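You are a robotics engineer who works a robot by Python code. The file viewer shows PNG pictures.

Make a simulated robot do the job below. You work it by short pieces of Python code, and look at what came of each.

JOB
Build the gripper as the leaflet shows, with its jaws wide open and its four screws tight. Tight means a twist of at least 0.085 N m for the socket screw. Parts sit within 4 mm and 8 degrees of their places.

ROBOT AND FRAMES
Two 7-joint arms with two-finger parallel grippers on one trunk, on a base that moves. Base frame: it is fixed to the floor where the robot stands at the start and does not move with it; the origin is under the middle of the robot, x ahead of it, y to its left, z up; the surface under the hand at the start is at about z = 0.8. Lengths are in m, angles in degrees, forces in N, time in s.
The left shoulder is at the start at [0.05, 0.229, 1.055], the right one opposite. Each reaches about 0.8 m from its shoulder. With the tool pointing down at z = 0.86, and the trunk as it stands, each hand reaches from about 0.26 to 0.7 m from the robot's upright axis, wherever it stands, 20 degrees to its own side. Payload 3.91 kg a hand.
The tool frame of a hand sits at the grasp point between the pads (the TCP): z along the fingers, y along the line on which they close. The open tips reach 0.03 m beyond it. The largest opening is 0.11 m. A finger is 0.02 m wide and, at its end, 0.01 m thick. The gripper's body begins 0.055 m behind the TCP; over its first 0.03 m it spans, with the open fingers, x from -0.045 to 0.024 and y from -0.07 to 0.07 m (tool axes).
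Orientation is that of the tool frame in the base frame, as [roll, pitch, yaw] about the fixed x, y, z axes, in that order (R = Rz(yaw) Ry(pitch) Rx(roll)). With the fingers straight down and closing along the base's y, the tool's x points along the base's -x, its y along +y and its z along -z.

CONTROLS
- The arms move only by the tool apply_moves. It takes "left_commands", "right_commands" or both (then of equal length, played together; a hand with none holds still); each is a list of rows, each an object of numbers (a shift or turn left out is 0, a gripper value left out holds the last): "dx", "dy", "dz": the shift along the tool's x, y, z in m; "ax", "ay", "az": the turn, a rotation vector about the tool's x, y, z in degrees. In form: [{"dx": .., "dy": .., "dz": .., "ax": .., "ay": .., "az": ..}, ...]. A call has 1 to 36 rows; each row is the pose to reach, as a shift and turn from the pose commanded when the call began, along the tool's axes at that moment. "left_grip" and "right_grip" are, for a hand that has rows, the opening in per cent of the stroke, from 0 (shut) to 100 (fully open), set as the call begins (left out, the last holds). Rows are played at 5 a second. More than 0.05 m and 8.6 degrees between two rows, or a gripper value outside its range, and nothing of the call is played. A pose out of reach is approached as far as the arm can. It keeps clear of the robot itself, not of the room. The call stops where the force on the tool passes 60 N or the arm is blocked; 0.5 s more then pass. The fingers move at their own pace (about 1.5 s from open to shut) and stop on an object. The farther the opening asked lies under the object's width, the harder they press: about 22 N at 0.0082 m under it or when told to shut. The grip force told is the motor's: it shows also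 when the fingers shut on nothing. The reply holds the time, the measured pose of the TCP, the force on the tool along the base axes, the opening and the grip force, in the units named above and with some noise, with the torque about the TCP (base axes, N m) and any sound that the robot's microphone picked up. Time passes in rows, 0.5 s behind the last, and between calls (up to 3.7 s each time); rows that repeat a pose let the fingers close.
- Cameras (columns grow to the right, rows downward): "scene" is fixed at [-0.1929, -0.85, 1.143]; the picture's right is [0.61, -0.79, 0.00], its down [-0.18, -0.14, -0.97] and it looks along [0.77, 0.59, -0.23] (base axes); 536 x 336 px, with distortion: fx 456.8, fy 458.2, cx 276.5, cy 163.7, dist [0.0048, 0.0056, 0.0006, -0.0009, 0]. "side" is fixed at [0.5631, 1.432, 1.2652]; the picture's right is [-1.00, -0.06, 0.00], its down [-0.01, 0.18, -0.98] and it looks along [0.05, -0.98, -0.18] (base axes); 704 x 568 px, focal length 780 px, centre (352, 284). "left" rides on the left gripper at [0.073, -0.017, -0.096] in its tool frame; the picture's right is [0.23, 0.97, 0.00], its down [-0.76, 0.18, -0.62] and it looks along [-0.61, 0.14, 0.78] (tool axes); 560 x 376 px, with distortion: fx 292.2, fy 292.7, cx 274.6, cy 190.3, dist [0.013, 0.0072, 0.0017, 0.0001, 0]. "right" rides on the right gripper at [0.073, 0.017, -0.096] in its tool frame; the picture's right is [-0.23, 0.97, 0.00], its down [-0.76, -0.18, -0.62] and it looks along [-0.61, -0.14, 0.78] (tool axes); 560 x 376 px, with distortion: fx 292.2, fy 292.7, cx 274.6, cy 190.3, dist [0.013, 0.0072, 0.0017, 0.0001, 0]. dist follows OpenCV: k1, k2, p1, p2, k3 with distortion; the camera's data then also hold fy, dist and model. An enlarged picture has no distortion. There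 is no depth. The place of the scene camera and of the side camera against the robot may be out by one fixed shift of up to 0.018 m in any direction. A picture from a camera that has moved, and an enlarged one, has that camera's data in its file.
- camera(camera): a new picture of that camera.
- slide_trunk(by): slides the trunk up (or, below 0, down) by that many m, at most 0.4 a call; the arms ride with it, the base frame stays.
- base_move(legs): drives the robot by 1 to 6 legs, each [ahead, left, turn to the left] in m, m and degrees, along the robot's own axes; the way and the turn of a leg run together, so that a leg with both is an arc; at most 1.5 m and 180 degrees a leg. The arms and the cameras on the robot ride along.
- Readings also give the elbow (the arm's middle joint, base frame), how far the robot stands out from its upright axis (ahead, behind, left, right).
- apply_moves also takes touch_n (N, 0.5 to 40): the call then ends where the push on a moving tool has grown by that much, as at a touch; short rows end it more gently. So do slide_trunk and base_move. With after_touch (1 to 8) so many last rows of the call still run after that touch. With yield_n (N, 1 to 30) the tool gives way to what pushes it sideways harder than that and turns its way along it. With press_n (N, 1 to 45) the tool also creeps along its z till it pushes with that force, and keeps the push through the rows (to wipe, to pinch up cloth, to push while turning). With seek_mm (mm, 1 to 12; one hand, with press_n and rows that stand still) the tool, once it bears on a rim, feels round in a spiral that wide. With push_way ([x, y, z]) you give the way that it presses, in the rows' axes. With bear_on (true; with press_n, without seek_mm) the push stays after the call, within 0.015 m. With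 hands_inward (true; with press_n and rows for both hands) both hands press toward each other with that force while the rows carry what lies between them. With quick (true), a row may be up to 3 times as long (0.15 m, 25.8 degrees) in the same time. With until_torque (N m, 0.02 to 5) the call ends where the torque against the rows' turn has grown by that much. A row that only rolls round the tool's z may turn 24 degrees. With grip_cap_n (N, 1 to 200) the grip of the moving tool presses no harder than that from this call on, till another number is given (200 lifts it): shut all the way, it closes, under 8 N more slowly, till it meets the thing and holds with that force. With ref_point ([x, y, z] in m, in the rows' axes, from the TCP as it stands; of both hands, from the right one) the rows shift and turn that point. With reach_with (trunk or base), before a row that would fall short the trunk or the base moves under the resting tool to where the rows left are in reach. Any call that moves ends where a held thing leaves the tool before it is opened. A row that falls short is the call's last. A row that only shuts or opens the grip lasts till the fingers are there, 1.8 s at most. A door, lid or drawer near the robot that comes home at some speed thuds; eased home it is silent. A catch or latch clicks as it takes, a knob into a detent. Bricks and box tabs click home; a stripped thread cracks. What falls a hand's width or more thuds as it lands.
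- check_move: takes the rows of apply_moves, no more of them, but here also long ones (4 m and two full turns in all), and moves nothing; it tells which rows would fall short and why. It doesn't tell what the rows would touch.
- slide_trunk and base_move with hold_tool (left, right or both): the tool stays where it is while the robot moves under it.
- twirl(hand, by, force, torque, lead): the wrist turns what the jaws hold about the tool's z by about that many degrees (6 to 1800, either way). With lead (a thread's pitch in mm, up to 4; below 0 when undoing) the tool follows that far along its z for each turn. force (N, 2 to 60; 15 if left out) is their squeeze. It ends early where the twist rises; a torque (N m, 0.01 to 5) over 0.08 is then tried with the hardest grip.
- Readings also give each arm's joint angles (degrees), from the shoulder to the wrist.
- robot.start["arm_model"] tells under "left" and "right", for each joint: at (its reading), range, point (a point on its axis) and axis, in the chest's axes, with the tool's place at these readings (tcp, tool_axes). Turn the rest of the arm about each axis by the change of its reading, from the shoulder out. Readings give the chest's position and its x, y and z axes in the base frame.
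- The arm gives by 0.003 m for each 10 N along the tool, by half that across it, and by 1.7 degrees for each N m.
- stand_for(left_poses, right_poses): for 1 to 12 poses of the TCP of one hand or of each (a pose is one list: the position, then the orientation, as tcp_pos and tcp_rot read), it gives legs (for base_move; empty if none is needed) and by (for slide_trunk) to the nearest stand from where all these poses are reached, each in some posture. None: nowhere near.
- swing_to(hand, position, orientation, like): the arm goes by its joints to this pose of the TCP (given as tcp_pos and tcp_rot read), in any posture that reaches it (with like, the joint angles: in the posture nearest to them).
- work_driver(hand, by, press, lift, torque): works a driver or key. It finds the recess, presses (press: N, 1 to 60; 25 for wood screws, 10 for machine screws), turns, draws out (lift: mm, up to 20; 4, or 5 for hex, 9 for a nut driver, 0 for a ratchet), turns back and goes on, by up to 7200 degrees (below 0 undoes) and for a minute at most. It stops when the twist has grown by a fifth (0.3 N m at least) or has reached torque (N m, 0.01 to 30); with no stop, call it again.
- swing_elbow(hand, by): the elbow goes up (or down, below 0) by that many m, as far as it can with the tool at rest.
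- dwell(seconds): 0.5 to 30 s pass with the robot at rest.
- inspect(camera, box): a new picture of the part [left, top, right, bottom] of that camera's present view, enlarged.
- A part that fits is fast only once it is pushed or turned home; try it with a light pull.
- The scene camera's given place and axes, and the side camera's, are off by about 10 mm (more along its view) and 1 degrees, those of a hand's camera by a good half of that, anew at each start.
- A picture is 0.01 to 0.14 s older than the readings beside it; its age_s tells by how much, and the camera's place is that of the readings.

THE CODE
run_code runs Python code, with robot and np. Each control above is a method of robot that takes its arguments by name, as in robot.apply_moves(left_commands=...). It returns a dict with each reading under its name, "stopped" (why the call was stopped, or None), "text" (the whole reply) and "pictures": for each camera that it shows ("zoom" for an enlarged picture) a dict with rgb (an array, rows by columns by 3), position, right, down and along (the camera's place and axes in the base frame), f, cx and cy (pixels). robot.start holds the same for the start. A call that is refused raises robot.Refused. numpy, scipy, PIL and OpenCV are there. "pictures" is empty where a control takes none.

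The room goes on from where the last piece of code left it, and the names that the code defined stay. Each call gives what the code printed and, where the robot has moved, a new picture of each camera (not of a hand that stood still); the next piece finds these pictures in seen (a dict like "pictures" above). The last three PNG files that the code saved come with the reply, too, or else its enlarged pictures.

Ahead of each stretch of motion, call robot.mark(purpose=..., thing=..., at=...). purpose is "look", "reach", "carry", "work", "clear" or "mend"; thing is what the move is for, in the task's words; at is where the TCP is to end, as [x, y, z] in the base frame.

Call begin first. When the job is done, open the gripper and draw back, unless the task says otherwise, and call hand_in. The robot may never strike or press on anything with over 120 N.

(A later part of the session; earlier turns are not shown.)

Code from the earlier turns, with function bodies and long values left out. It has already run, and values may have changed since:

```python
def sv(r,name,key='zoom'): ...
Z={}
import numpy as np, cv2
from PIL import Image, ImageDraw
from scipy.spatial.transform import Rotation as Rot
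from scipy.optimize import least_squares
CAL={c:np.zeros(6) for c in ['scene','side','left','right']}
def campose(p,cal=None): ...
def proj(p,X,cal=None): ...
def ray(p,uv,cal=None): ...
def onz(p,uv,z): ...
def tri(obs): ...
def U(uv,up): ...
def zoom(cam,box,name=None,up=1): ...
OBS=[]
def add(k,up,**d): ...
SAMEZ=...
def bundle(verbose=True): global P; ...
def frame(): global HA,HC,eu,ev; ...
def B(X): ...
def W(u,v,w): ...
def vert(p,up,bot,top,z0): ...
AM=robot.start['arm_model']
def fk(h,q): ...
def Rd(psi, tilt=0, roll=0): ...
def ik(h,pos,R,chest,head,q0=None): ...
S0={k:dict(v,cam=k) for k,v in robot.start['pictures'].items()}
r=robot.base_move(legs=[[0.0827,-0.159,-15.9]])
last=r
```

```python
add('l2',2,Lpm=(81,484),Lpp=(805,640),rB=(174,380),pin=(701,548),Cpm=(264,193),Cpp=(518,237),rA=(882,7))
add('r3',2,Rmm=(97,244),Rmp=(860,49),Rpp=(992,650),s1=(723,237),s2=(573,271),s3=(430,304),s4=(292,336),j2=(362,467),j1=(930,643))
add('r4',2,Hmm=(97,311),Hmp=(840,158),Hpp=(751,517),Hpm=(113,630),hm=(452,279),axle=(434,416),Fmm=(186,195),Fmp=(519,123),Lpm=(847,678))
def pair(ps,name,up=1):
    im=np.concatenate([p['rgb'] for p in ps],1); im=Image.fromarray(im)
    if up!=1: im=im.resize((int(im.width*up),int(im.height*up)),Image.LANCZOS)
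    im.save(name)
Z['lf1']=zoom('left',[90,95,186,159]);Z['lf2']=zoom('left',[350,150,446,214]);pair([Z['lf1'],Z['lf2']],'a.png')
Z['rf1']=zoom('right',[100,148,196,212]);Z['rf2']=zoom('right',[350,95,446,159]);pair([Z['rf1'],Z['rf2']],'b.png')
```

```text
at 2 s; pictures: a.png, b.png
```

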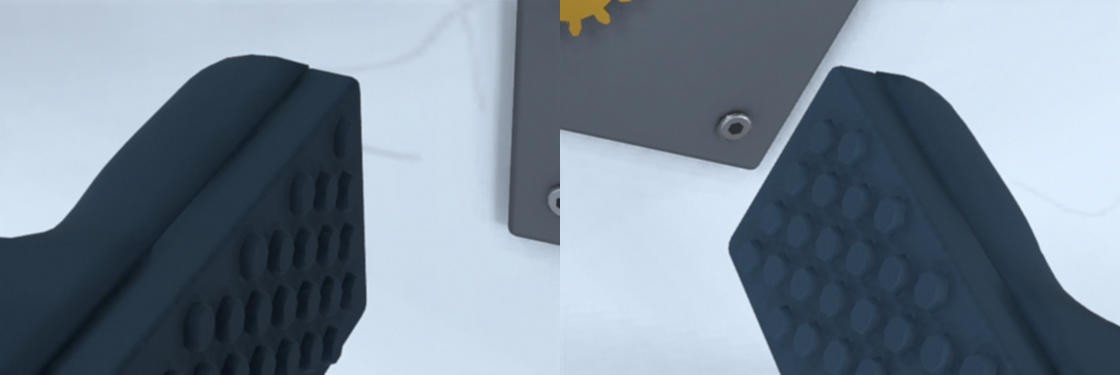

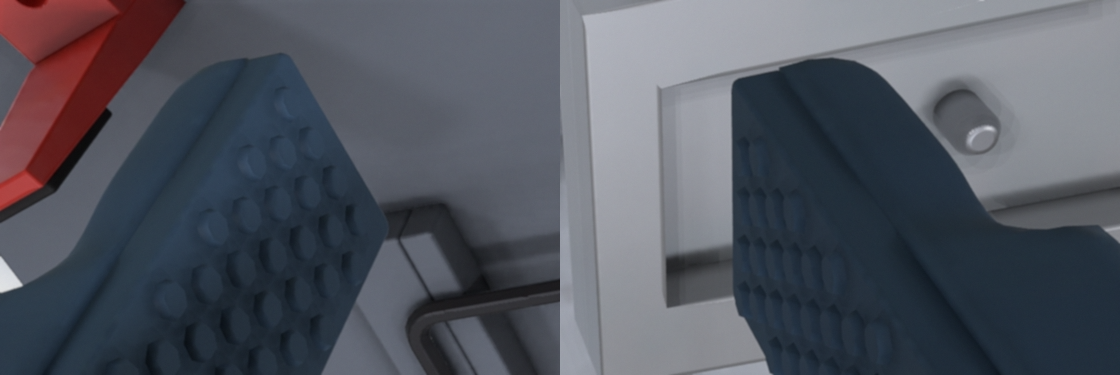

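```python
def mount(h):
    s=-1 if h=='left' else 1
    a=np.radians(13.13); b=np.radians(38.55)
    along=np.array([-np.sin(b)*np.cos(a),-s*np.sin(b)*np.sin(a),np.cos(b)]); right=np.array([-s*np.sin(a),np.cos(a),0]); down=np.cross(along,right)
    return np.array([0.0733,s*0.0171,-0.0956]),np.array([right,down,along]).T
def intool(p):
    t,R=mount(p['cam']); q=dict(p); q.update(position=t,right=R[:,0],down=R[:,1],along=R[:,2]); q.pop('shot',None); return q
def toolpose(p):
    t,R=mount(p['cam']); R0=np.array([p['right'],p['down'],p['along']],float).T; u,s,vt=np.linalg.svd(R0); Rt=u@vt@R.T
    return np.array(p['position'])-Rt@t,Rt
FOBS=[('lf1',(1,-1),(359,79)),('lf1',(-1,-1),(367,304)),('lf2',(1,1),(276,64)),('lf2',(-1,1),(167,248)),('rf1',(1,-1),(287,52)),('rf1',(-1,-1),(389,229)),('rf2',(1,1),(172,80)),('rf2',(-1,1),(175,305))]
FW={k:0.11 for k in ['lf1','lf2','rf1','rf2']}
DIST=[]
from scipy.sparse import lil_matrix
def shot(p): return (p['cam'],)+tuple(np.round(p['position'],4))
def bundle(verbose=True):
    global P,SH,FP
    names=sorted({n for _,n,_ in OBS}); cams=list(CAL)
    shots=sorted({shot(Z[k]) for k,_,_ in OBS if Z[k]['cam'] in('left','right')})
    X0=[]
    for n in names:
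        o=[(Z[k],uv) for k,m,uv in OBS if m==n]
        X0.append(P[n] if n in P else tri(o))
    ns=len(shots)
    x0=np.r_[np.concatenate([CAL[c] for c in cams]),np.zeros(3),np.zeros(6*ns),np.ravel(X0)]
    byk={}
    for k,n,uv in OBS: byk.setdefault(k,[]).append((n,uv))
    def un(x): return {c:x[6*i:6*i+6] for i,c in enumerate(cams)},x[24:27],dict(zip(shots,x[27:27+6*ns].reshape(-1,6))),dict(zip(names,x[27+6*ns:].reshape(-1,3)))
    def pr(k,cal,sh,X):
        c=Z[k]['cam']; cc={c:cal[c]+sh.get(shot(Z[k]),0)}
        return proj(Z[k],np.array([X[n] for n,_ in byk[k]]),cc)-np.array([uv for _,uv in byk[k]])
    def res(x):
        cal,fp,sh,X=un(x)
        r=[pr(k,cal,sh,X).ravel()/max(0.5,Z[k]['f']/3000) for k in byk]
        for c in cams:
            s=(np.radians(0.7),0.008) if c in('scene','side') else (np.radians(0.4),0.0035)
            r.append(cal[c][:3]/s[0]); r.append(cal[c][3:]/s[1])
        for s in sh.values(): r.append(s[:3]/np.radians(0.06)); r.append(s[3:]/0.0005)
        for g in SAMEZ:
            z=np.array([X[n][2] for n in g if n in X]); r.append((z-z.mean())/0.0001)
        for k,(sx,sy),uv in FOBS:
            r.append((proj(intool(Z[k]),np.array([sx*(0.01+fp[0]),sy*(FW[k]/2+fp[1]),0.03+fp[2]]),cal)-uv)/2.5)
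        r.append(fp/0.0007)
        for a,b,d in DIST: r.append([(np.linalg.norm(X[a]-X[b])-d)/0.0002])
        return np.concatenate(r)
    s=least_squares(res,x0,x_scale=0.001,loss='soft_l1',f_scale=2)
    cal,FP,SH,P=un(s.x); CAL.update(cal); frame()
    if verbose:
        for c in cams: print(c,np.degrees(CAL[c][:3]).round(2),(CAL[c][3:]*1000).round(1))
        print('finger',FP*1000,[ (proj(intool(Z[k]),np.array([sx*(0.01+FP[0]),sy*(FW[k]/2+FP[1]),0.03+FP[2]]))-uv).round(1).tolist() for k,(sx,sy),uv in FOBS])
        for k,v in SH.items(): print(k[0],np.degrees(v[:3]).round(2),(v[3:]*1000).round(1))
        e=[(round(float(np.linalg.norm(d)),1),k,n) for k in byk for d,(n,_) in zip(pr(k,cal,SH,P),byk[k])]; print('worst',sorted(e)[::-1][:6],'mean',np.mean([a[0] for a in e]))
        print(HC*1000,HA)
bundle()
for n in P: print(n,B(P[n]),end='; ')
```

```text
scene [-0.34 -0.48 -0.34] [ 4.8 10.4 15.7]
side [0.21 0.27 0.28] [-8.6 20.4  7.7]
left [-0.16 -0.2  -0.37] [-0.4 -2.6  7.5]
right [-0.44 -0.1  -0.16] [ 6.1 -1.1 -0.6]
finger [-0.16013343  1.45708604 -0.43999337] [[0.8, -2.7], [-0.8, 4.6], [-0.4, -0.0], [0.1, -0.5], [-0.5, 0.9], [1.0, -0.6], [0.5, 2.0], [-0.9, -3.7]]
left [-0.01  0.01 -0.02] [ 0.2  0.2 -0. ]
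left [ 0.02 -0.01  0.02] [-0.2 -0.4  0.2]
right [-0.02  0.    0.03] [-0.1  0.2 -0.7]
right [-0.   -0.01 -0.02] [0.1 0.1 0.4]
worst [(1.6, 'dB', 'Cmp'), (1.4, 'dC', 'Hmm'), (1.3, 'sA', 'Hmm'), (1.3, 'dC', 'axle'), (1.2, 'dB', 'Cpm'), (1.0, 'dC', 's1')] mean 0.4092592592592594
[ 514.40432193 -292.11570208  863.02990845] -15.985969007076804
Cmm [-97.5 164.5 -48.6]; Cmp [-103.3  233.6  -48.6]; Cpm [ 25.4 175.1 -48.6]; Cpp [ 19.5 244.9 -48.6]; Fmm [-32.4 -32.6 -52.7]; Fmp [-32.3  32.3 -52.7]; Fpm [ 32.7 -31.5 -52.7]; Fpp [ 32.7  30.8 -52.7]; Hmm [-34.7 -61.5  -0. ]; Hmp [-34.7  61.5  -0. ]; Hpm [ 34.7 -61.6  -0. ]; Hpp [34.7 61.6  0. ]; Lmm [-107.6  131.3  -52.6]; Lmp [-107.3  386.5  -52.6]; Lpm [127.3 131.2 -52.6]; Lpp [127.  386.4 -52.6]; Rmm [-108.2 -386.6  -52.6]; Rmp [-107.8 -132.   -52.6]; Rpm [ 126.5 -386.9  -52.6]; Rpp [ 127.3 -131.9  -52.6]; axle [-0.6 -0.6 -0.2]; cm [-36.7 177.2 -48.6]; cp [-41.2 232.  -48.6]; hm [-27.2  -0.    0. ]; hp [27.3 -0.4  0. ]; j1 [ 103.9 -155.2  -36.4]; j2 [ -22.2 -337.7  -36.4]; pin [ 95.5 330.6 -42.2]; rA [-53.9 304.7 -19.7]; rB [ 70.7 160.7 -19.7]; s1 [ -70.1 -184.4  -38.1]; s2 [ -70.3 -233.9  -38.1]; s3 [ -70.3 -283.6  -38.1]; s4 [ -70.5 -333.5  -38.1];
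at 2 s; pictures: none, as the robot has not moved
```

```python
lib2=r'''
def Rcur(r,h): return Rot.from_euler('xyz',r[h+'_tcp_rot'],degrees=True).as_matrix()
def pose6(p,R,near=0):
    e=Rot.from_matrix(R@np.diag([-1.,1,-1])).as_euler('ZYX',degrees=True)
    psi=e[0]+360*np.round((near-e[0])/360)
    return np.r_[p,psi,-e[1],e[2]]
def path(way,v=0.04,w=8.0,rnd=0.03,ease=True,minrows=2):
    way=[np.array(x,float) for x in way]
    pts=[way[0]]
    for i in range(1,len(way)-1):
        a,b,c=way[i-1],way[i],way[i+1]
        la=max(np.linalg.norm((b-a)[:3]),1e-6); lc=max(np.linalg.norm((c-b)[:3]),1e-6)
        p0=b+(a-b)*min(0.5,rnd/la); p2=b+(c-b)*min(0.5,rnd/lc)
        for t in np.linspace(0,1,12): pts.append((1-t)**2*p0+2*t*(1-t)*b+t*t*p2)
    pts.append(way[-1])
    fine=[pts[0]]
    for a,b in zip(pts[:-1],pts[1:]):
        for t in np.linspace(0,1,9)[1:]: fine.append(a+(b-a)*t)
    fine=np.array(fine); Rs=Rot.from_matrix([Rd(*x[3:]) for x in fine])
    ds=np.maximum(np.linalg.norm(np.diff(fine[:,:3],axis=0),axis=1)/v,np.degrees((Rs[:-1].inv()*Rs[1:]).magnitude())/w)+1e-9
    return fine,np.r_[0,np.cumsum(ds)]
def nrows(s,minrows=2): return max(minrows,int(np.ceil(s[-1]+2)))
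def sample(fine,s,n):
    sp=np.minimum(1,np.minimum(np.arange(n)+1,n-np.arange(n))/3.0); t=np.cumsum(sp)/sp.sum()*s[-1]
    return np.array([np.interp(t,s,fine[:,k]) for k in range(6)]).T
def torows(c,xs):
    R0=Rd(*c[3:]); out=[]
    for x in xs:
        d=R0.T@(x[:3]-c[:3]); a=Rot.from_matrix(R0.T@Rd(*x[3:])).as_rotvec(degrees=True)
        out.append(dict(dx=float(d[0]),dy=float(d[1]),dz=float(d[2]),ax=float(a[0]),ay=float(a[1]),az=float(a[2])))
    return out
def show(r,hs):
    print('t',r['clock'],'stopped:',r['stopped'])
    for h in hs:
        m=pose6(np.array(r[h+'_tcp_pos']),Rcur(r,h),CMD[h][3])
        print(' ',h,'B',B(m[:3]),'ang',m[3:].round(1),'meas-cmd',((m-CMD[h])[:3]*1000).round(1),'F',r[h+'_wrist_force'],'T',r[h+'_ft_torque'],'w',r[h+'_width'],'g',r[h+'_gripper_force'],'q',r[h+'_joint angles'])
    ex=[l for l in r['text'].split('\n') if not l.startswith(('clock','left_','right_','trunk travel','robot x','stands out','chest '))]
    if ex: print('  |',' / '.join(ex))
def sync(r,h): CMD[h]=pose6(np.array(r[h+'_tcp_pos']),Rcur(r,h),CMD[h][3])
def go(left=None,right=None,lg=None,rg=None,v=0.04,w=8.0,rnd=0.03,hold=0,n=None,dry=False,**kw):
    global last
    ps={h:path([CMD[h]]+list(x),v,w,rnd) for h,x in(('left',left),('right',right)) if x is not None}
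    n=n or max(nrows(s) for f,s in ps.values()); a={}; X={}
    for h,(f,s) in ps.items():
        X[h]=sample(f,s,n); X[h]=np.r_[X[h],np.repeat(X[h][-1:],hold,0)]; a[h+'_commands']=torows(CMD[h],X[h])
    if dry: print(n,'rows',robot.check_move(**a)['text']); return
    if lg is not None: a['left_grip']=lg/1.1
    if rg is not None: a['right_grip']=rg/1.1
    r=robot.apply_moves(**a,**kw); last=r; LOG.append(r['text'])
    for h in ps: CMD[h]=X[h][-1].copy()
    show(r,ps)
    if r['stopped'] or 'press_n' in kw or 'yield_n' in kw:
        for h in ps: sync(r,h)
    return r
def grip(h,mm,n=1,**kw):
    global last
    r=robot.apply_moves(**{h+'_commands':[dict(dx=0.)]*n,h+'_grip':mm/1.1},**kw); last=r; LOG.append(r['text']); show(r,[h]); return r
def X6(p,psi,tilt=0,roll=0): return np.r_[p,psi,tilt,roll]
def up(mm): return np.array([0,0,mm/1000])
def up6(mm): return np.array([0,0,mm/1000,0,0,0])
'''
exec(lib2); LOG=[]
CMD={h:pose6(*toolpose(dict(seen[h],cam=h))) for h in ['left','right']}
for h in CMD: print(CMD[h],last[h+'_tcp_pos'])
p=Z['l2']; zr=P['rB'][2]-0.0225
d=onz(p,U((358,460),2),zr)-onz(p,U((147,403),2),zr); aB=np.degrees(np.arctan2(d[1],d[0]))
d=onz(p,U((1048,101),2),zr)-onz(p,U((789,85),2),zr); aA=np.degrees(np.arctan2(d[1],d[0])); print(aB,aA)
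tl=X6(P['rB']+up(30+25),aB-90); trr=X6(W(-60,-260,130),HA)
go(left=[tl],right=[trr],dry=True)
robot.mark(purpose='reach',thing='first rack',at=list(tl[:3]))
r=go(left=[tl],right=[trr],lg=36)
```

```text
[ 5.85786357e-01 -8.86506877e-02  1.04587811e+00 -1.53185054e+01
 -1.90238344e-02  8.19085928e-03] [0.5858, -0.0885, 1.0458]
[  0.40594559  -0.39805011   1.02520564 -15.43744657  -0.05655819
   0.0741409 ] [0.4076, -0.3976, 1.0253]
71.72090324098068 84.95473043038321
7 rows every row is in reach
t 4.9 stopped: None
  left B [ 70.6 163.   36.8] ang [-18.3  -0.1  -0.1] meas-cmd [0.5 2.2 1.4] F [0.8, 0.1, 0.4] T [0.03, 0.0, 0.03] w 0.0359 g 0.1 q [94.9, 30.6, -90.8, 77.6, -86.1, 92.6, -136.0]
  right B [ -59.1 -257.8  131.3] ang [-15.9  -0.   -0. ] meas-cmd [1.5 1.8 1.3] F [-0.1, -0.6, -0.1] T [-0.01, 0.0, 0.01] w 0.1098 g 0.1 q [105.4, 57.3, -84.0, 109.4, -75.5, 104.9, -125.1]
  | left joints allow a turn about the tool's z of: [30.0, -310.0] / right joints allow a turn about the tool's z of: [300.0, -50.0]
at 5 s; pictures: scene, right, left, side
```

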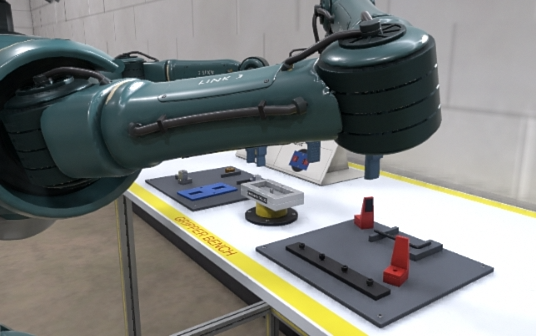

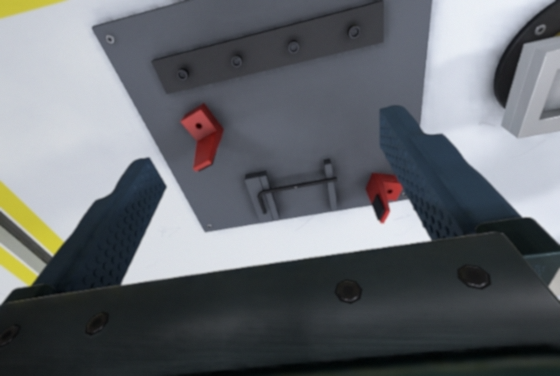

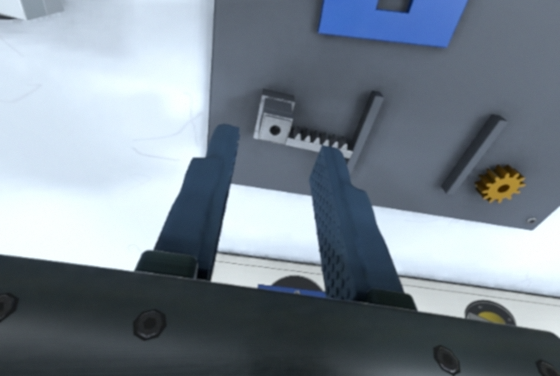

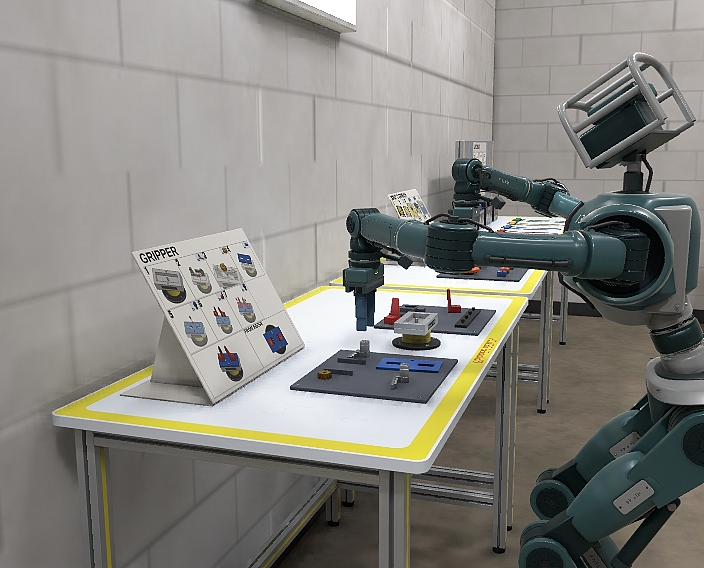

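```python
Z['l3']=zoom('left',[205,80,365,187],'a.png',2)
Z['l4']=zoom('left',[300,10,560,235],'b.png',2)
Z['r5']=zoom('right',[90,5,420,235],'c.png',2)
for h,k in(('left','l3'),('right','r5')): print(pose6(*toolpose(Z[k])),CMD[h],last[h+'_tcp_pos'])
print(last['chest position'],last['trunk travel left (down, up)'])
```

```text
[ 6.27822090e-01 -1.55901051e-01  8.99513702e-01 -1.83541310e+01
 -1.42236579e-01 -1.55125737e-02] [  0.6266598   -0.15708479   0.89836076 -18.27909676   0.
   0.        ] [0.6272, -0.1549, 0.8998]
[ 3.86950923e-01 -5.23855692e-01  9.93300322e-01 -1.58613021e+01
  4.44303177e-03  1.79834421e-02] [  0.38512007  -0.52553717   0.99302991 -15.98596901   0.
   0.        ] [0.3866, -0.5237, 0.9943]
[0.0584, -0.1677, 1.0506] [-0.275, 0.228]
at 5 s; pictures: a.png, b.png, c.png
```

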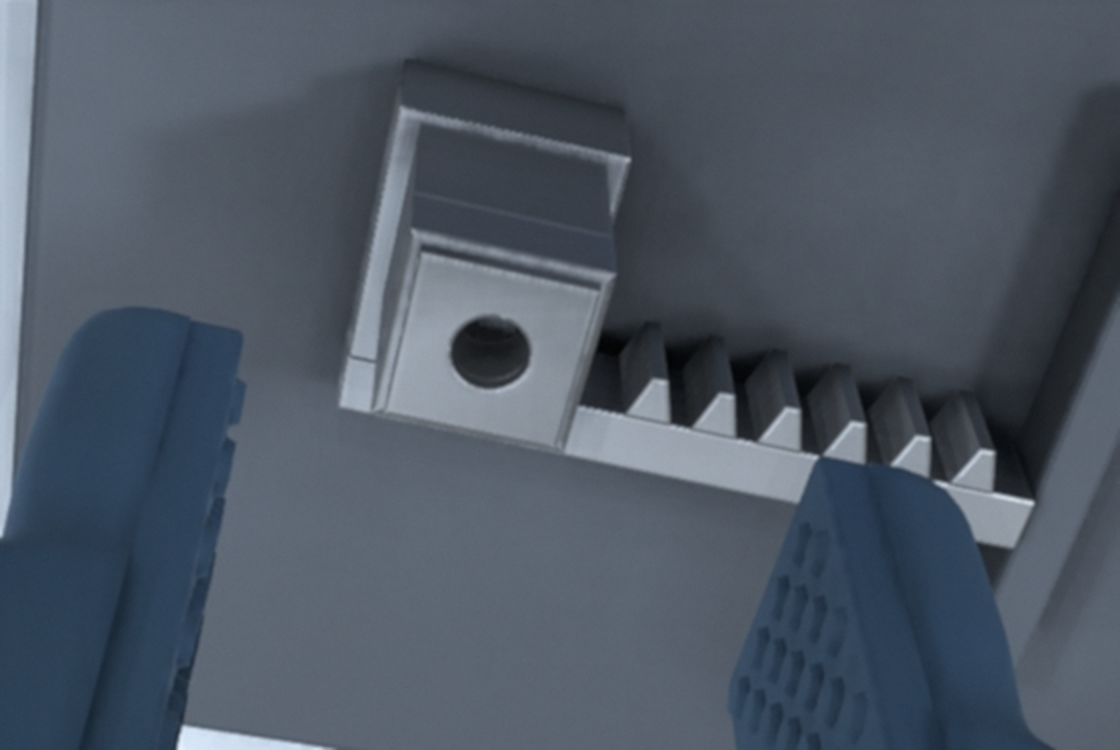

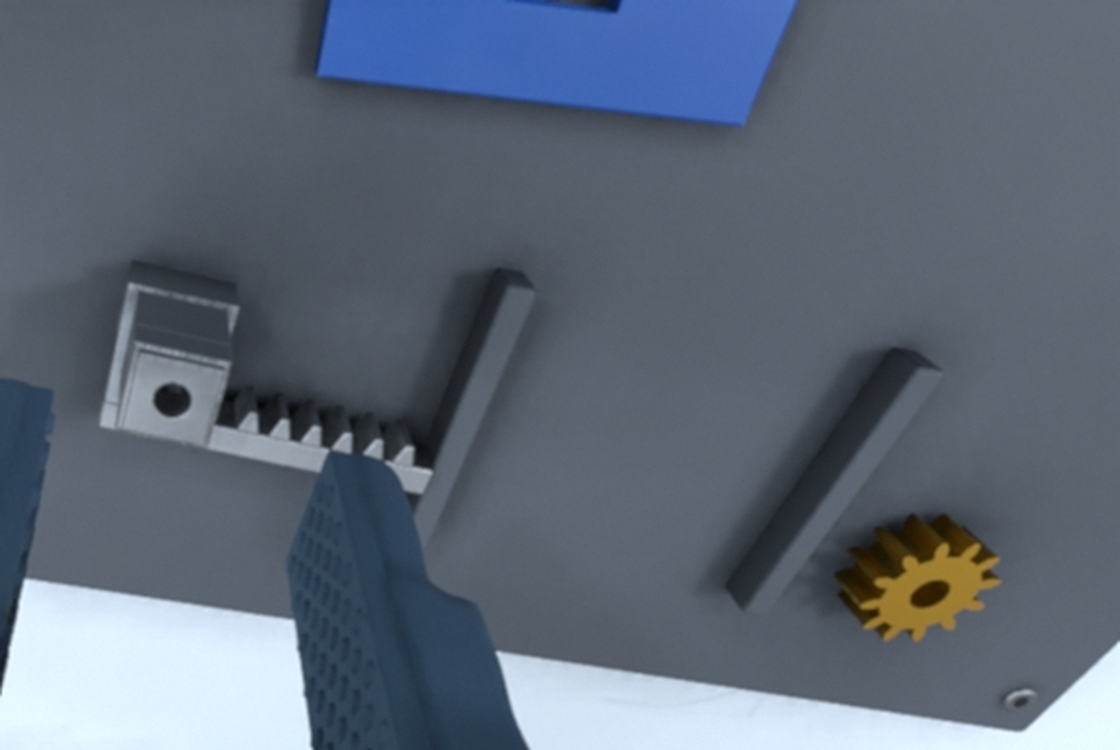

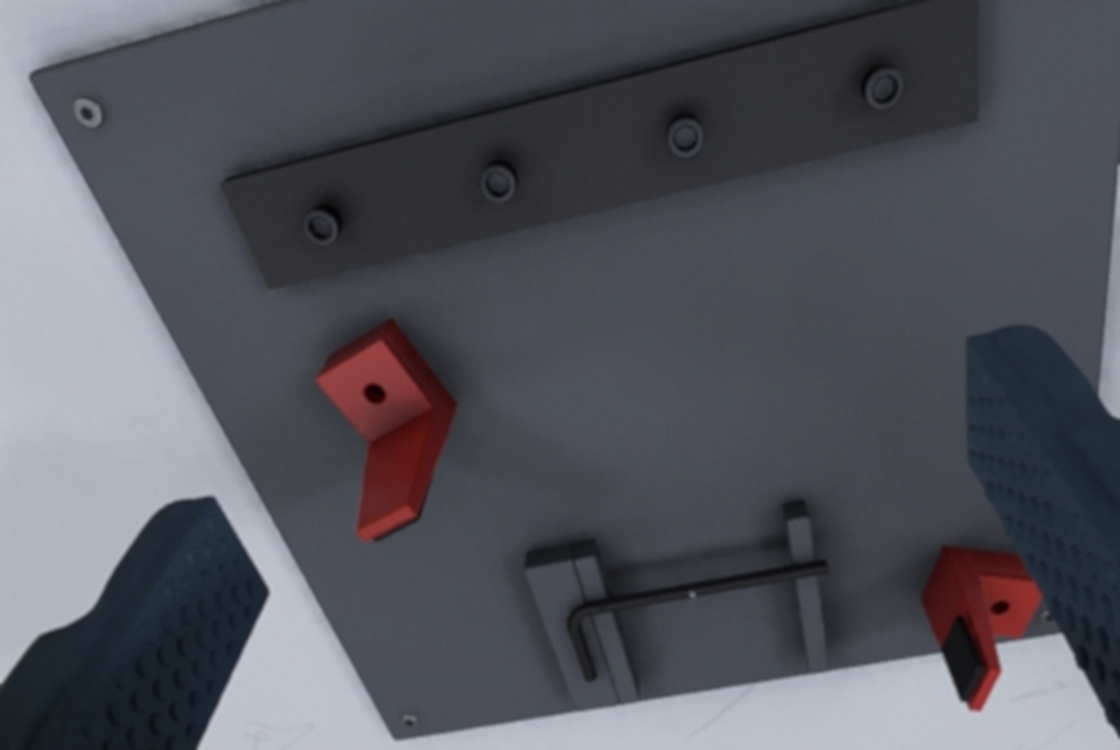

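```python
add('l3',2,rB=(490,352))
add('l4',2,Cpm=(317,75),Cpp=(744,125),pin=(930,594),Lpp=(1020,700))
add('r5',2,Rmm=(88,113),Rpm=(409,720),s1=(883,88),s2=(685,136),s3=(499,183),s4=(322,226),j2=(374,393),j1=(1000,607))
FW['l3']=0.036
FOBS+= [('l3',(1,-1),U((243,330),2)),('l3',(1,1),U((819,457),2)),('l3',(-1,1),U((728,688),2))]
bundle()
def T(p,uv,up,z):   # point of a hand picture on the plane z (tool frame)
    return onz(intool(p),U(uv,up),z)
p=Z['l3']; tp,tR=toolpose(p); zt_=(tR.T@(P['rB']-tp))[2]; print('post top in tool',tR.T@(P['rB']-tp))
for uv in [(490,352),(422,250),(600,290),(559,446),(383,410)]: print((T(p,uv,2,zt_)*1000).round(1))
for uv in [(339,407),(1014,547),(401,107),(631,158),(1034,503)]: print('low',(T(p,uv,2,zt_+0.0228)*1000).round(1))
for uv in [(404,60),(624,108)]: print('tray',(T(p,uv,2,zt_+0.034)*1000).round(1))
for n in P: print(n,B(P[n]),end='; ')
```

```text
scene [-0.33 -0.5  -0.36] [ 6.2 11.3 16. ]
side [0.21 0.24 0.29] [-9.1 21.2  5.7]
left [-0.24 -0.2  -0.4 ] [-0.3 -3.   8.7]
right [-0.47 -0.09 -0.16] [ 6.1 -1.3  0.7]
finger [-0.26587755  0.89828952 -0.51677964] [[0.6, -2.7], [-0.9, 4.2], [-0.6, 0.6], [-0.3, -0.3], [-0.4, 0.7], [1.1, -1.0], [0.3, 2.0], [-1.1, -4.0], [0.2, 0.2], [0.9, -0.9], [1.0, 1.2]]
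left [-0.01  0.01 -0.03] [ 0.2  0.2 -0. ]
left [-0.   -0.    0.02] [-0.1 -0.2  0.2]
left [ 0.03 -0.01  0.  ] [-0.2 -1.  -0. ]
right [ 0.01 -0.04  0.03] [-0.1 -0.1 -0.1]
right [-0.03  0.02  0.01] [ 0.   0.3 -0.8]
right [-0.02  0.02 -0.03] [0.3 0.4 0.5]
worst [(1.6, 'dB', 'Cmp'), (1.4, 'dC', 'axle'), (1.3, 'sA', 'Hmm'), (1.3, 'dC', 'Hmm'), (1.1, 'dC', 's1'), (1.0, 'dB', 'Cpm')] mean 0.39338842975206606
[ 515.73899992 -292.36475536  861.91246487] -15.963002265553627
post top in tool [-0.00090168 -0.00100271  0.05729148]
[-2.  -0.5 57.3]
[ 5.  -7.4 57.3]
[ 5.   6.4 57.3]
[-8.8  6.8 57.3]
[-8.9 -7.6 57.3]
low [-22.1 -10.1  80.1]
low [-21.7  55.7  80.1]
low [  6.6 -10.3  80.1]
low [ 6.8  9.4 80.1]
low [-16.7  55.6  80.1]
tray [  6.5 -10.5  91.3]
tray [ 6.8  9.3 91.3]
Cmm [-97.6 164.7 -48.7]; Cmp [-103.4  233.9  -48.7]; Cpm [ 25.6 175.3 -48.7]; Cpp [ 19.5 245.2 -48.7]; Fmm [-32.4 -32.6 -52.8]; Fmp [-32.3  32.3 -52.8]; Fpm [ 32.8 -31.4 -52.8]; Fpp [ 32.8  30.8 -52.8]; Hmm [-34.7 -61.6  -0. ]; Hmp [-34.7  61.6  -0. ]; Hpm [ 34.7 -61.7  -0. ]; Hpp [34.7 61.6  0.1]; Lmm [-107.7  131.5  -52.6]; Lmp [-107.4  386.9  -52.6]; Lpm [127.6 131.4 -52.6]; Lpp [127.3 386.8 -52.6]; Rmm [-108.1 -387.   -52.6]; Rmp [-107.9 -132.1  -52.6]; Rpm [ 126.7 -387.2  -52.6]; Rpp [ 127.6 -132.   -52.6]; axle [-0.6 -0.6 -0.2]; cm [-36.7 177.4 -48.7]; cp [-41.2 232.3 -48.7]; hm [-27.3  -0.1   0. ]; hp [27.3 -0.4  0. ]; j1 [ 104.1 -155.   -36.3]; j2 [ -22.2 -338.   -36.3]; pin [ 95.6 331.  -42.1]; rA [-54.  305.  -19.7]; rB [ 70.9 161.  -19.7]; s1 [ -70.2 -184.7  -38.2]; s2 [ -70.4 -234.3  -38.2]; s3 [ -70.3 -283.8  -38.2]; s4 [ -70.5 -333.6  -38.2];
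at 5 s; pictures: none, as the robot has not moved
```

```python
def rel(h,dx=0,dy=0,dz=0,dpsi=0,base=None):
    c=(CMD[h] if base is None else base).copy(); c[:3]+=Rd(*c[3:])@np.array([dx,dy,dz])/1000; c[3]+=dpsi; return c
def blend(h,p,r=None,k=0.7):
    m=toolpose(p)[0]
    if r is not None: m=(m+np.array(r[h+'_tcp_pos']))/2
    CMD[h][:3]+=k*(m-CMD[h][:3])
blend('left',Z['l3'],last); blend('right',Z['r5'],last)
t=rel('left',-2,-0.5,42.3,0.3)
robot.mark(purpose='reach',thing='first rack',at=list(t[:3]))
go(left=[t],v=0.02); grip('left',0)
Z['l5']=zoom('left',[190,60,400,200],'a.png',2)
```

```text
t 6.2 stopped: None
  left B [ 69.6 157.   -6.7] ang [-18.3  -0.1  -0.1] meas-cmd [-3.2 -3.6 -1.8] F [-0.5, 0.7, -0.1] T [0.0, 0.03, 0.01] w 0.0359 g 0.1 q [90.9, 30.3, -92.3, 77.6, -88.7, 88.4, -135.7]
  | left joints allow a turn about the tool's z of: [30.0, -310.0]
t 7.4 stopped: None
  left B [ 71.4 159.9  -6. ] ang [-17.8  -0.   -0.1] meas-cmd [-0.7 -1.3 -1.1] F [0.3, -0.3, 0.2] T [0.02, -0.02, -0.01] w 0.0159 g 22.0 q [90.9, 30.3, -92.3, 77.4, -88.8, 88.4, -135.4]
  | left joints allow a turn about the tool's z of: [30.0, -310.0]
at 7 s; pictures: scene, left, side, a.png
```

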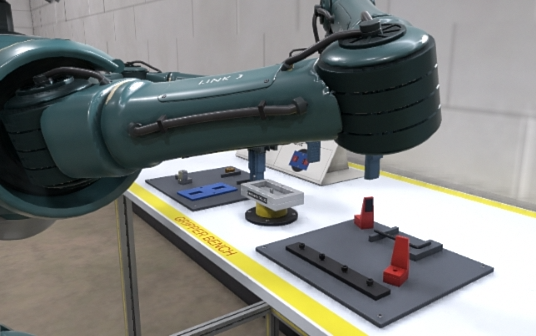

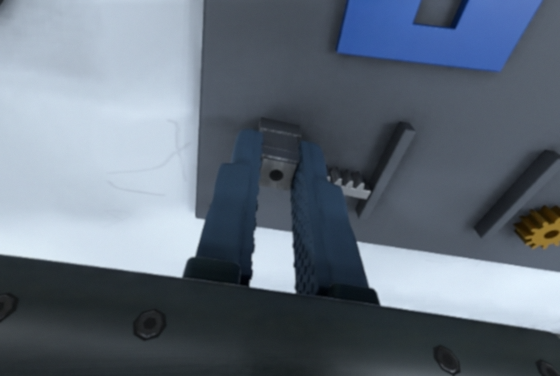

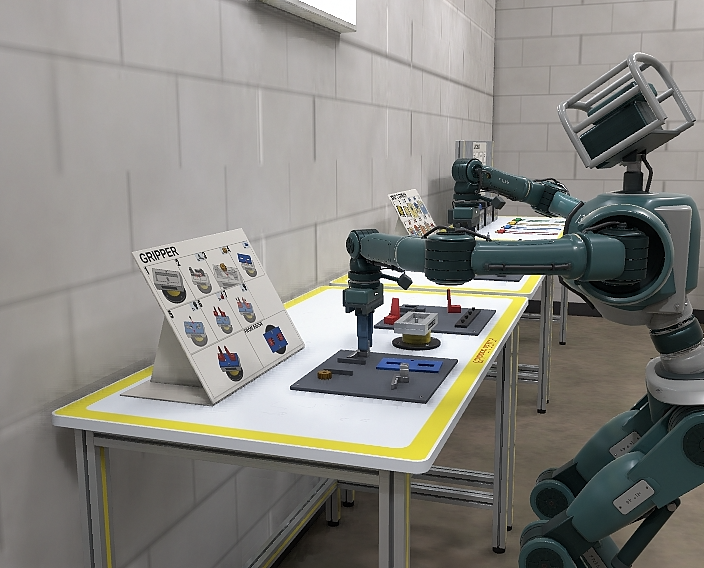

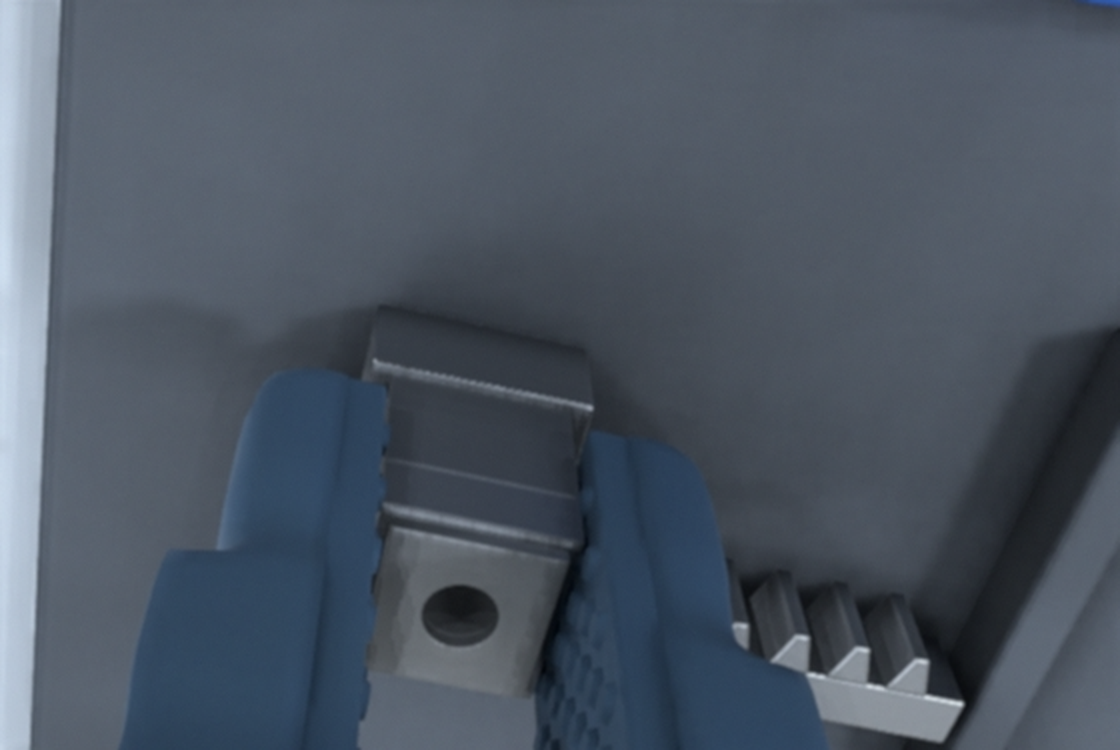

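```python
def fit(obs,x0,free=(0,1,2,3),tool=True,prior=None,vb=True):
    """obs: (picture, model point mm, uv). x: position mm, yaw, rx, ry. Tool frame: model z up = -tool z."""
    x0=np.array(list(x0)+[0]*(6-len(x0)),float); free=list(free)
    def res(y):
        x=x0.copy(); x[free]=y
        r=[proj(intool(p) if tool else p,place(x,m,tool))-uv for p,m,uv in obs]
        r=np.concatenate(r)
        if prior: r=np.r_[r,[(x[i]-x0[i])/s for i,s in prior.items()]]
        return r
    s=least_squares(res,x0[free],loss='soft_l1'); x=x0.copy(); x[free]=s.x
    if vb: print('fit',x.round(2),'res',np.linalg.norm(s.fun[:2*len(obs)].reshape(-1,2),axis=1).round(1))
    return x
F0=np.diag([-1.,1,-1])
def place(x,m,tool=True):
    # model axes: x = away from the camera (ahead), y = left, z = up, turned by yaw (counter-clockwise from above)
    R=Rot.from_euler('ZYX',[x[3],x[5],x[4]],degrees=True).as_matrix(); v=np.array(m,float)@R.T
    return (x[:3]+(v@F0 if tool else v))/1000
def O(p,up,*a): return [(p,a[i],U(a[i+1],up)) for i in range(0,len(a),2)]
# rack model: x = n (toward the bar), y = d (along the bar), z from the post top
H1=-22.7;H0=-34
o=O(Z['l3'],2,(0,0,0),(490,352),(-7,-7,0),(422,250),(-7,7,0),(600,290),(7,7,0),(559,446),(7,-7,0),(383,410),(19.6,-9.9,H1),(339,407),(19.6,56,H1),(1014,547),(-8.8,-9.9,H1),(401,107),(-8.8,9.9,H1),(631,158),(14.6,56,H1),(1034,503))
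fit(o,(0,0,57,0))
o=O(Z['l5'],2,(0,0,0),(460,615),(-7,-7,0),(393,528),(-7,7,0),(566,563),(7,7,0),(529,695),(19.6,56,H1),(942,742),(-8.8,-9.9,H1),(372,361),(-8.8,9.9,H1),(593,408),(14.6,56,H1),(963,703))
xr=fit(o,(0,0,15,0)); fit(o,(0,0,15,0),free=range(6))
print(pose6(*toolpose(Z['l5']))-CMD['left'])
```

```text
fit [-2.07 -0.43 57.35  0.07  0.    0.  ] res [0.5 0.2 0.9 1.8 1.1 2.1 0.6 0.7 0.6 0.4]
fit [-8.600e-01  1.000e-02  1.423e+01  9.000e-02  0.000e+00  0.000e+00] res [0.5 0.9 1.4 3.7 1.2 0.7 0.3 0.1]
fit [-0.9   0.02 14.32  0.12  0.04 -0.06] res [0.4 1.  1.4 3.7 1.1 0.8 0.4 0.2]
[-0.00154306 -0.00175009 -0.00154372  0.01110056 -0.21283195 -0.01365769]
at 7 s; pictures: none, as the robot has not moved
```

```python
blend('left',Z['l5'],last,0.5)
t=X6(W(-2.5,-38,60),HA)
m1=CMD['left']+up6(70); m2=X6(W(20,30,72),HA)
robot.mark(purpose='carry',thing='first rack',at=list(W(0,-40,36)))
go(left=[m1,m2,t],rnd=0.04)
Z['l6']=zoom('left',[130,20,560,260],'a.png',2)
```

```text
t 9.3 stopped: stopped in row 8 (left hand): the held thing left the tool; the commanded pose is now the measured one
  left B [24.1 41.1 67.7] ang [-16.5   0.2   0.1] meas-cmd [47.3 68.7  7.7] F [-0.1, -0.7, -0.1] T [0.01, 0.04, 0.01] w 0.0001 g 16.7 q [97.3, 17.5, -87.9, 81.1, -84.0, 95.4, -117.1]
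  | left joints allow a turn about the tool's z of: [50.0, -290.0] / stopped in row 8 (left hand): the held thing left the tool; the commanded pose is now the measured one
at 9 s; pictures: scene, left, side, a.png
```

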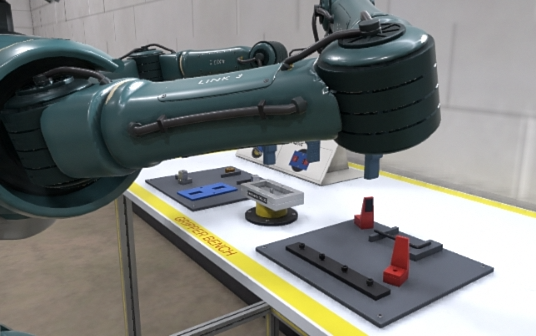

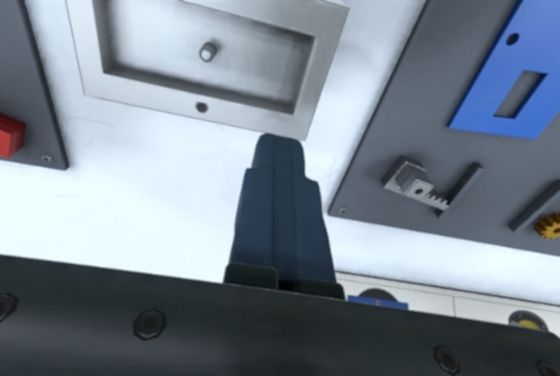

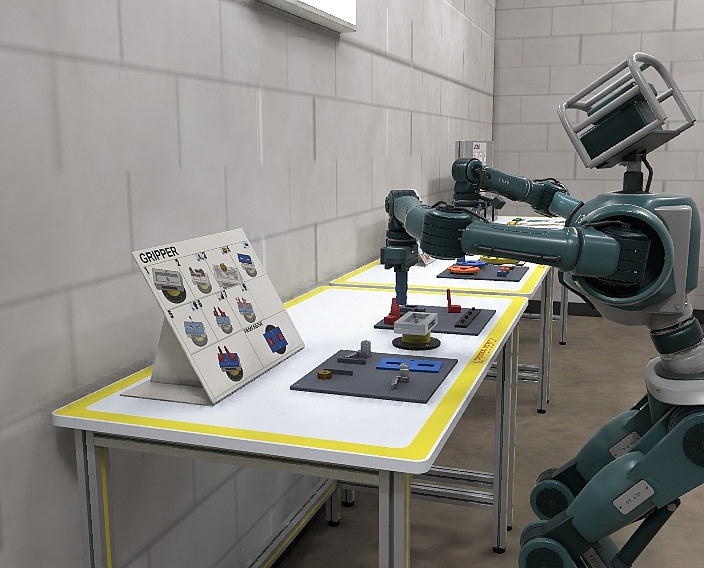

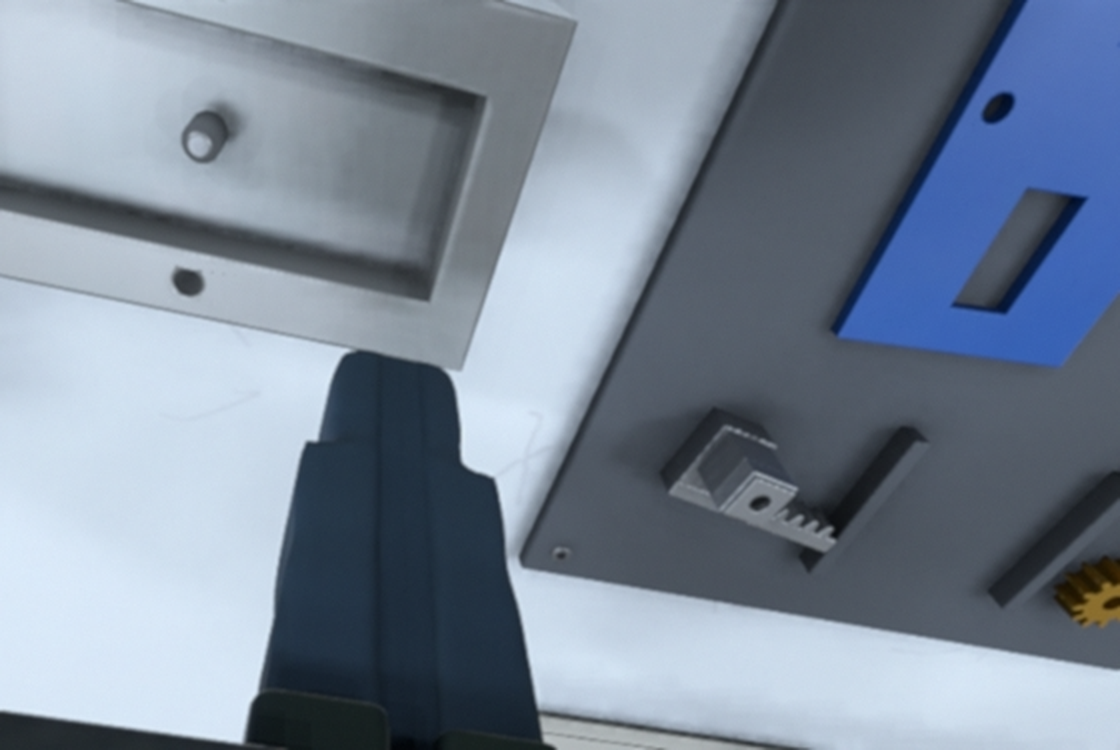

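```python
Z['l7']=zoom('left',[370,140,490,230],'a.png',2)
Z['d2']=zoom('side',[315,325,395,385],'b.png',1.4)
Z['s2']=zoom('scene',[195,155,265,200],'c.png',2)
print(LOG[-1])
```

```text
clock: 9.3
left_tcp_pos: [0.5502, -0.2595, 0.9296]
left_tcp_rot: [179.9, 0.2, 163.5]
left_wrist_force: [-0.1, -0.7, -0.1]
left_ft_torque: [0.01, 0.04, 0.01]
left_width: 0.0001
left_gripper_force: 16.7
left_joint angles: [97.3, 17.5, -87.9, 81.1, -84.0, 95.4, -117.1]
left_elbow: [0.4779, 0.0313, 1.091]
right_tcp_pos: [0.3865, -0.5238, 0.9942]
right_tcp_rot: [-180.0, 0.0, 164.1]
right_wrist_force: [0.0, -0.4, 1.0]
right_ft_torque: [0.0, -0.02, -0.01]
right_width: 0.1098
right_gripper_force: 0.0
right_joint angles: [105.4, 57.3, -84.0, 109.4, -75.4, 104.9, -125.1]
right_elbow: [0.1494, -0.6915, 1.1022]
left joints allow a turn about the tool's z of: [50.0, -290.0]
trunk travel left (down, up): [-0.271, 0.232]
robot x, y, heading: [0.0612, -0.168, -15.3]
stands out: [0.543, 0.295, 0.363, 0.544]
chest position: [0.0583, -0.168, 1.0506]
chest axes: [[0.9641, -0.2657, 0.0001], [0.2657, 0.9641, 0.0005], [-0.0002, -0.0005, 1.0]]
stopped in row 8 (left hand): the held thing left the tool; the commanded pose is now the measured one
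at 9 s; pictures: a.png, b.png, c.png
```

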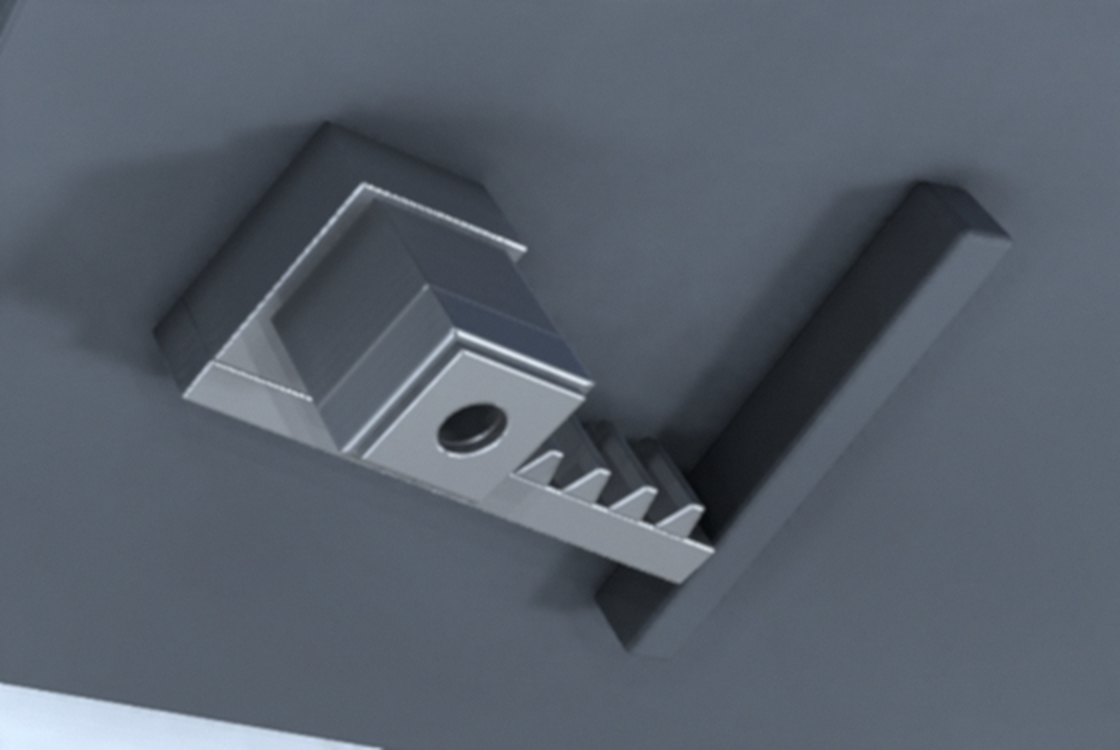

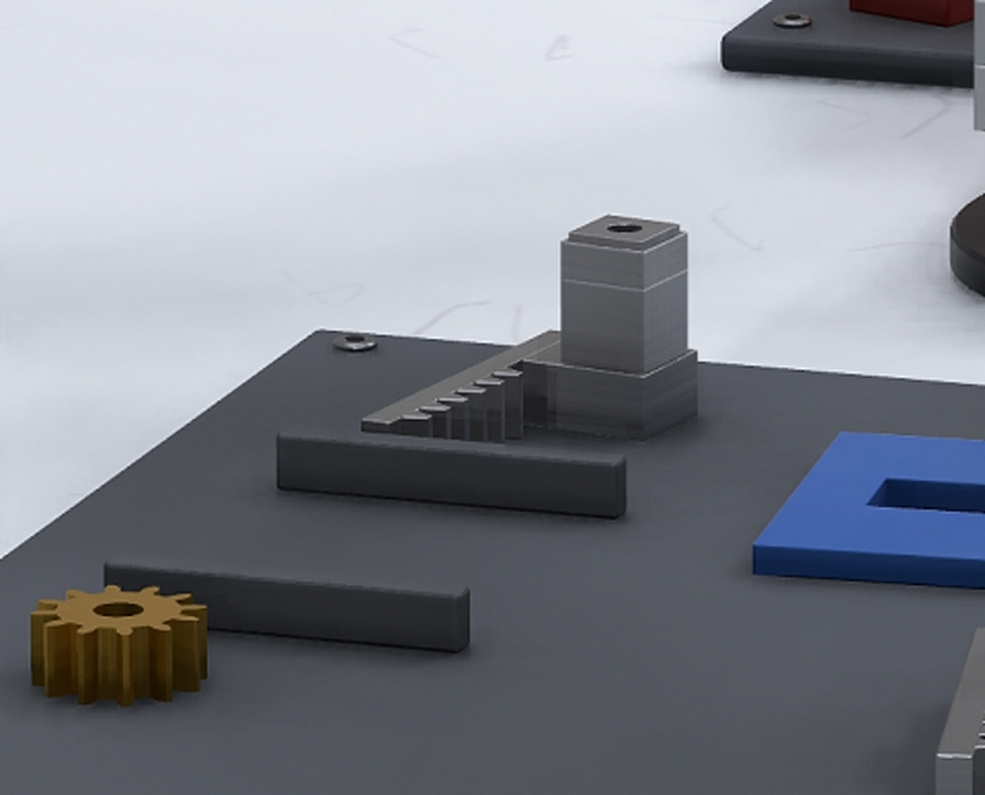

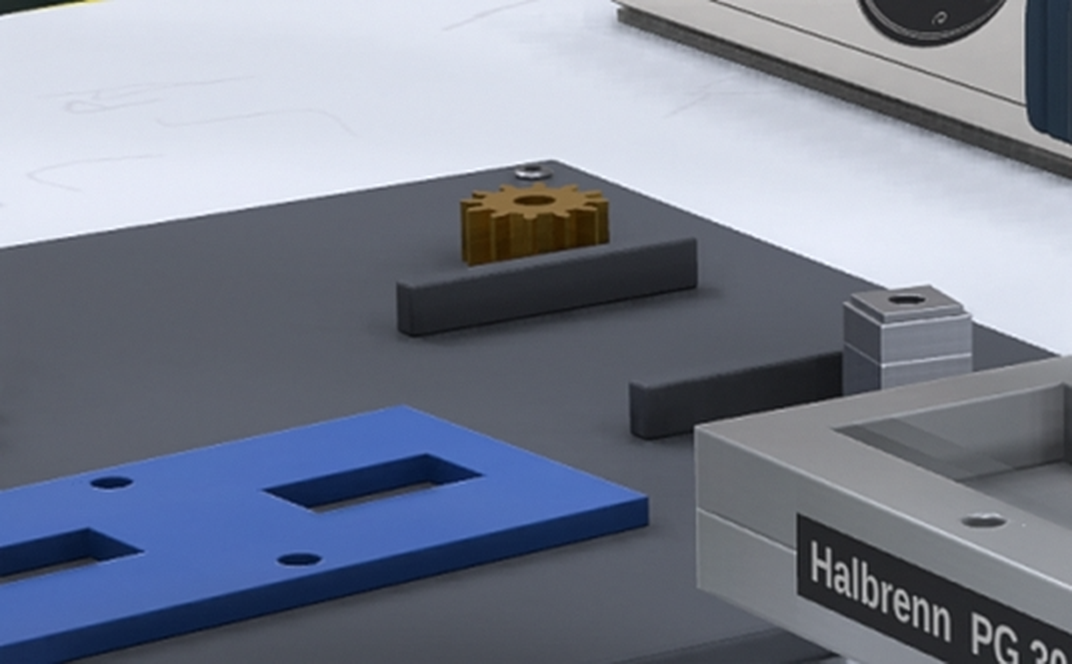

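```python
Z['l8']=zoom('left',[55,0,365,150],'a.png',2)
add('l6',2,Hmp=(577,21),Hpp=(463,369),hp=(188,282),axle=(199,145),Lpm=(560,553),cm=(998,107),Cpm=(839,336),Cpp=(1059,366))
bundle()
o=O(Z['l7'],2,(0,0,0),(473,429),(-7,-7,0),(462,349),(-7,7,0),(584,398),(7,-7,0),(364,458),(19.6,-9.9,H1),(185,398),(19.6,56,H1),(680,583),(-8.8,-9.9,H1),(363,184),(-8.8,9.9,H1),(526,250),(14.6,56,H1),(714,550),(-8.8,-9.9,H0),(327,122),(19.6,-9.9,H0),(152,330))+O(Z['d2'],1.4,(0,0,0),(625,228))+O(Z['s2'],2,(0,0,0),(906,299))
xb=fit(o,np.r_[P['rB']*1000,-20],tool=False); print(B(xb[:3]/1000),B(P['rB']))
for uv in [(968,230),(1012,241),(628,653)]: print('rail',B(onz(Z['l7'],U(uv,2),P['rB'][2]-0.025)))
print('bar end',B(place(xb,(14.6,56,H1),False)),B(place(xb,(19.6,56,H1),False)))
```

```text
scene [-0.34 -0.49 -0.36] [ 6.5 11.5 15. ]
side [0.21 0.24 0.29] [-9.6 21.4  4.8]
left [-0.35 -0.23 -0.36] [-0.3 -3.2  8.8]
right [-0.49 -0.14 -0.17] [ 6.2 -1.4  0.9]
finger [-0.26544451  0.83648023 -0.53520858] [[0.3, -1.7], [-0.9, 5.2], [-0.7, -0.0], [-0.3, -0.9], [-0.6, 0.5], [1.1, -1.0], [0.6, 1.6], [-0.8, -4.0], [0.3, 0.5], [0.5, -1.0], [0.6, 1.1]]
left [ 0.    0.02 -0.04] [0.2 0.2 0. ]
left [-0.03  0.04  0.05] [ 0.8  0.  -0.5]
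left [ 0.01 -0.01  0.01] [-0.2 -0.3  0.3]
left [ 0.03 -0.04 -0.  ] [-0.4 -1.   0.2]
right [ 0.01 -0.05  0.02] [-0.3  0.1 -0.1]
right [-0.03  0.02  0.01] [ 0.   0.4 -0.7]
right [-0.02  0.02 -0.03] [0.3 0.5 0.6]
worst [(1.6, 'dB', 'Cmp'), (1.3, 'sA', 'Hmm'), (1.3, 'dC', 'Hmm'), (1.2, 'dB', 'Cpm'), (1.0, 'dC', 's1'), (1.0, 'dC', 'hm')] mean 0.40852713178294575
[ 516.05620577 -292.71831895  861.52297426] -15.947815795312422
fit [ 626.67 -155.2   841.37  -26.43    0.      0.  ] res [0.4 0.5 1.1 1.8 2.  0.7 0.8 0.6 1.2 1.6 0.7 3.6 3. ]
[ 68.6 162.6 -20.2] [ 70.9 161.  -19.7]
rail [ 50.9 216.1 -44.7]
rail [ 51.  221.1 -44.7]
rail [110.4 216.2 -44.7]
bar end [ 93.1 215.  -42.9] [ 98.  214.1 -42.9]
at 9 s; pictures: a.png
```

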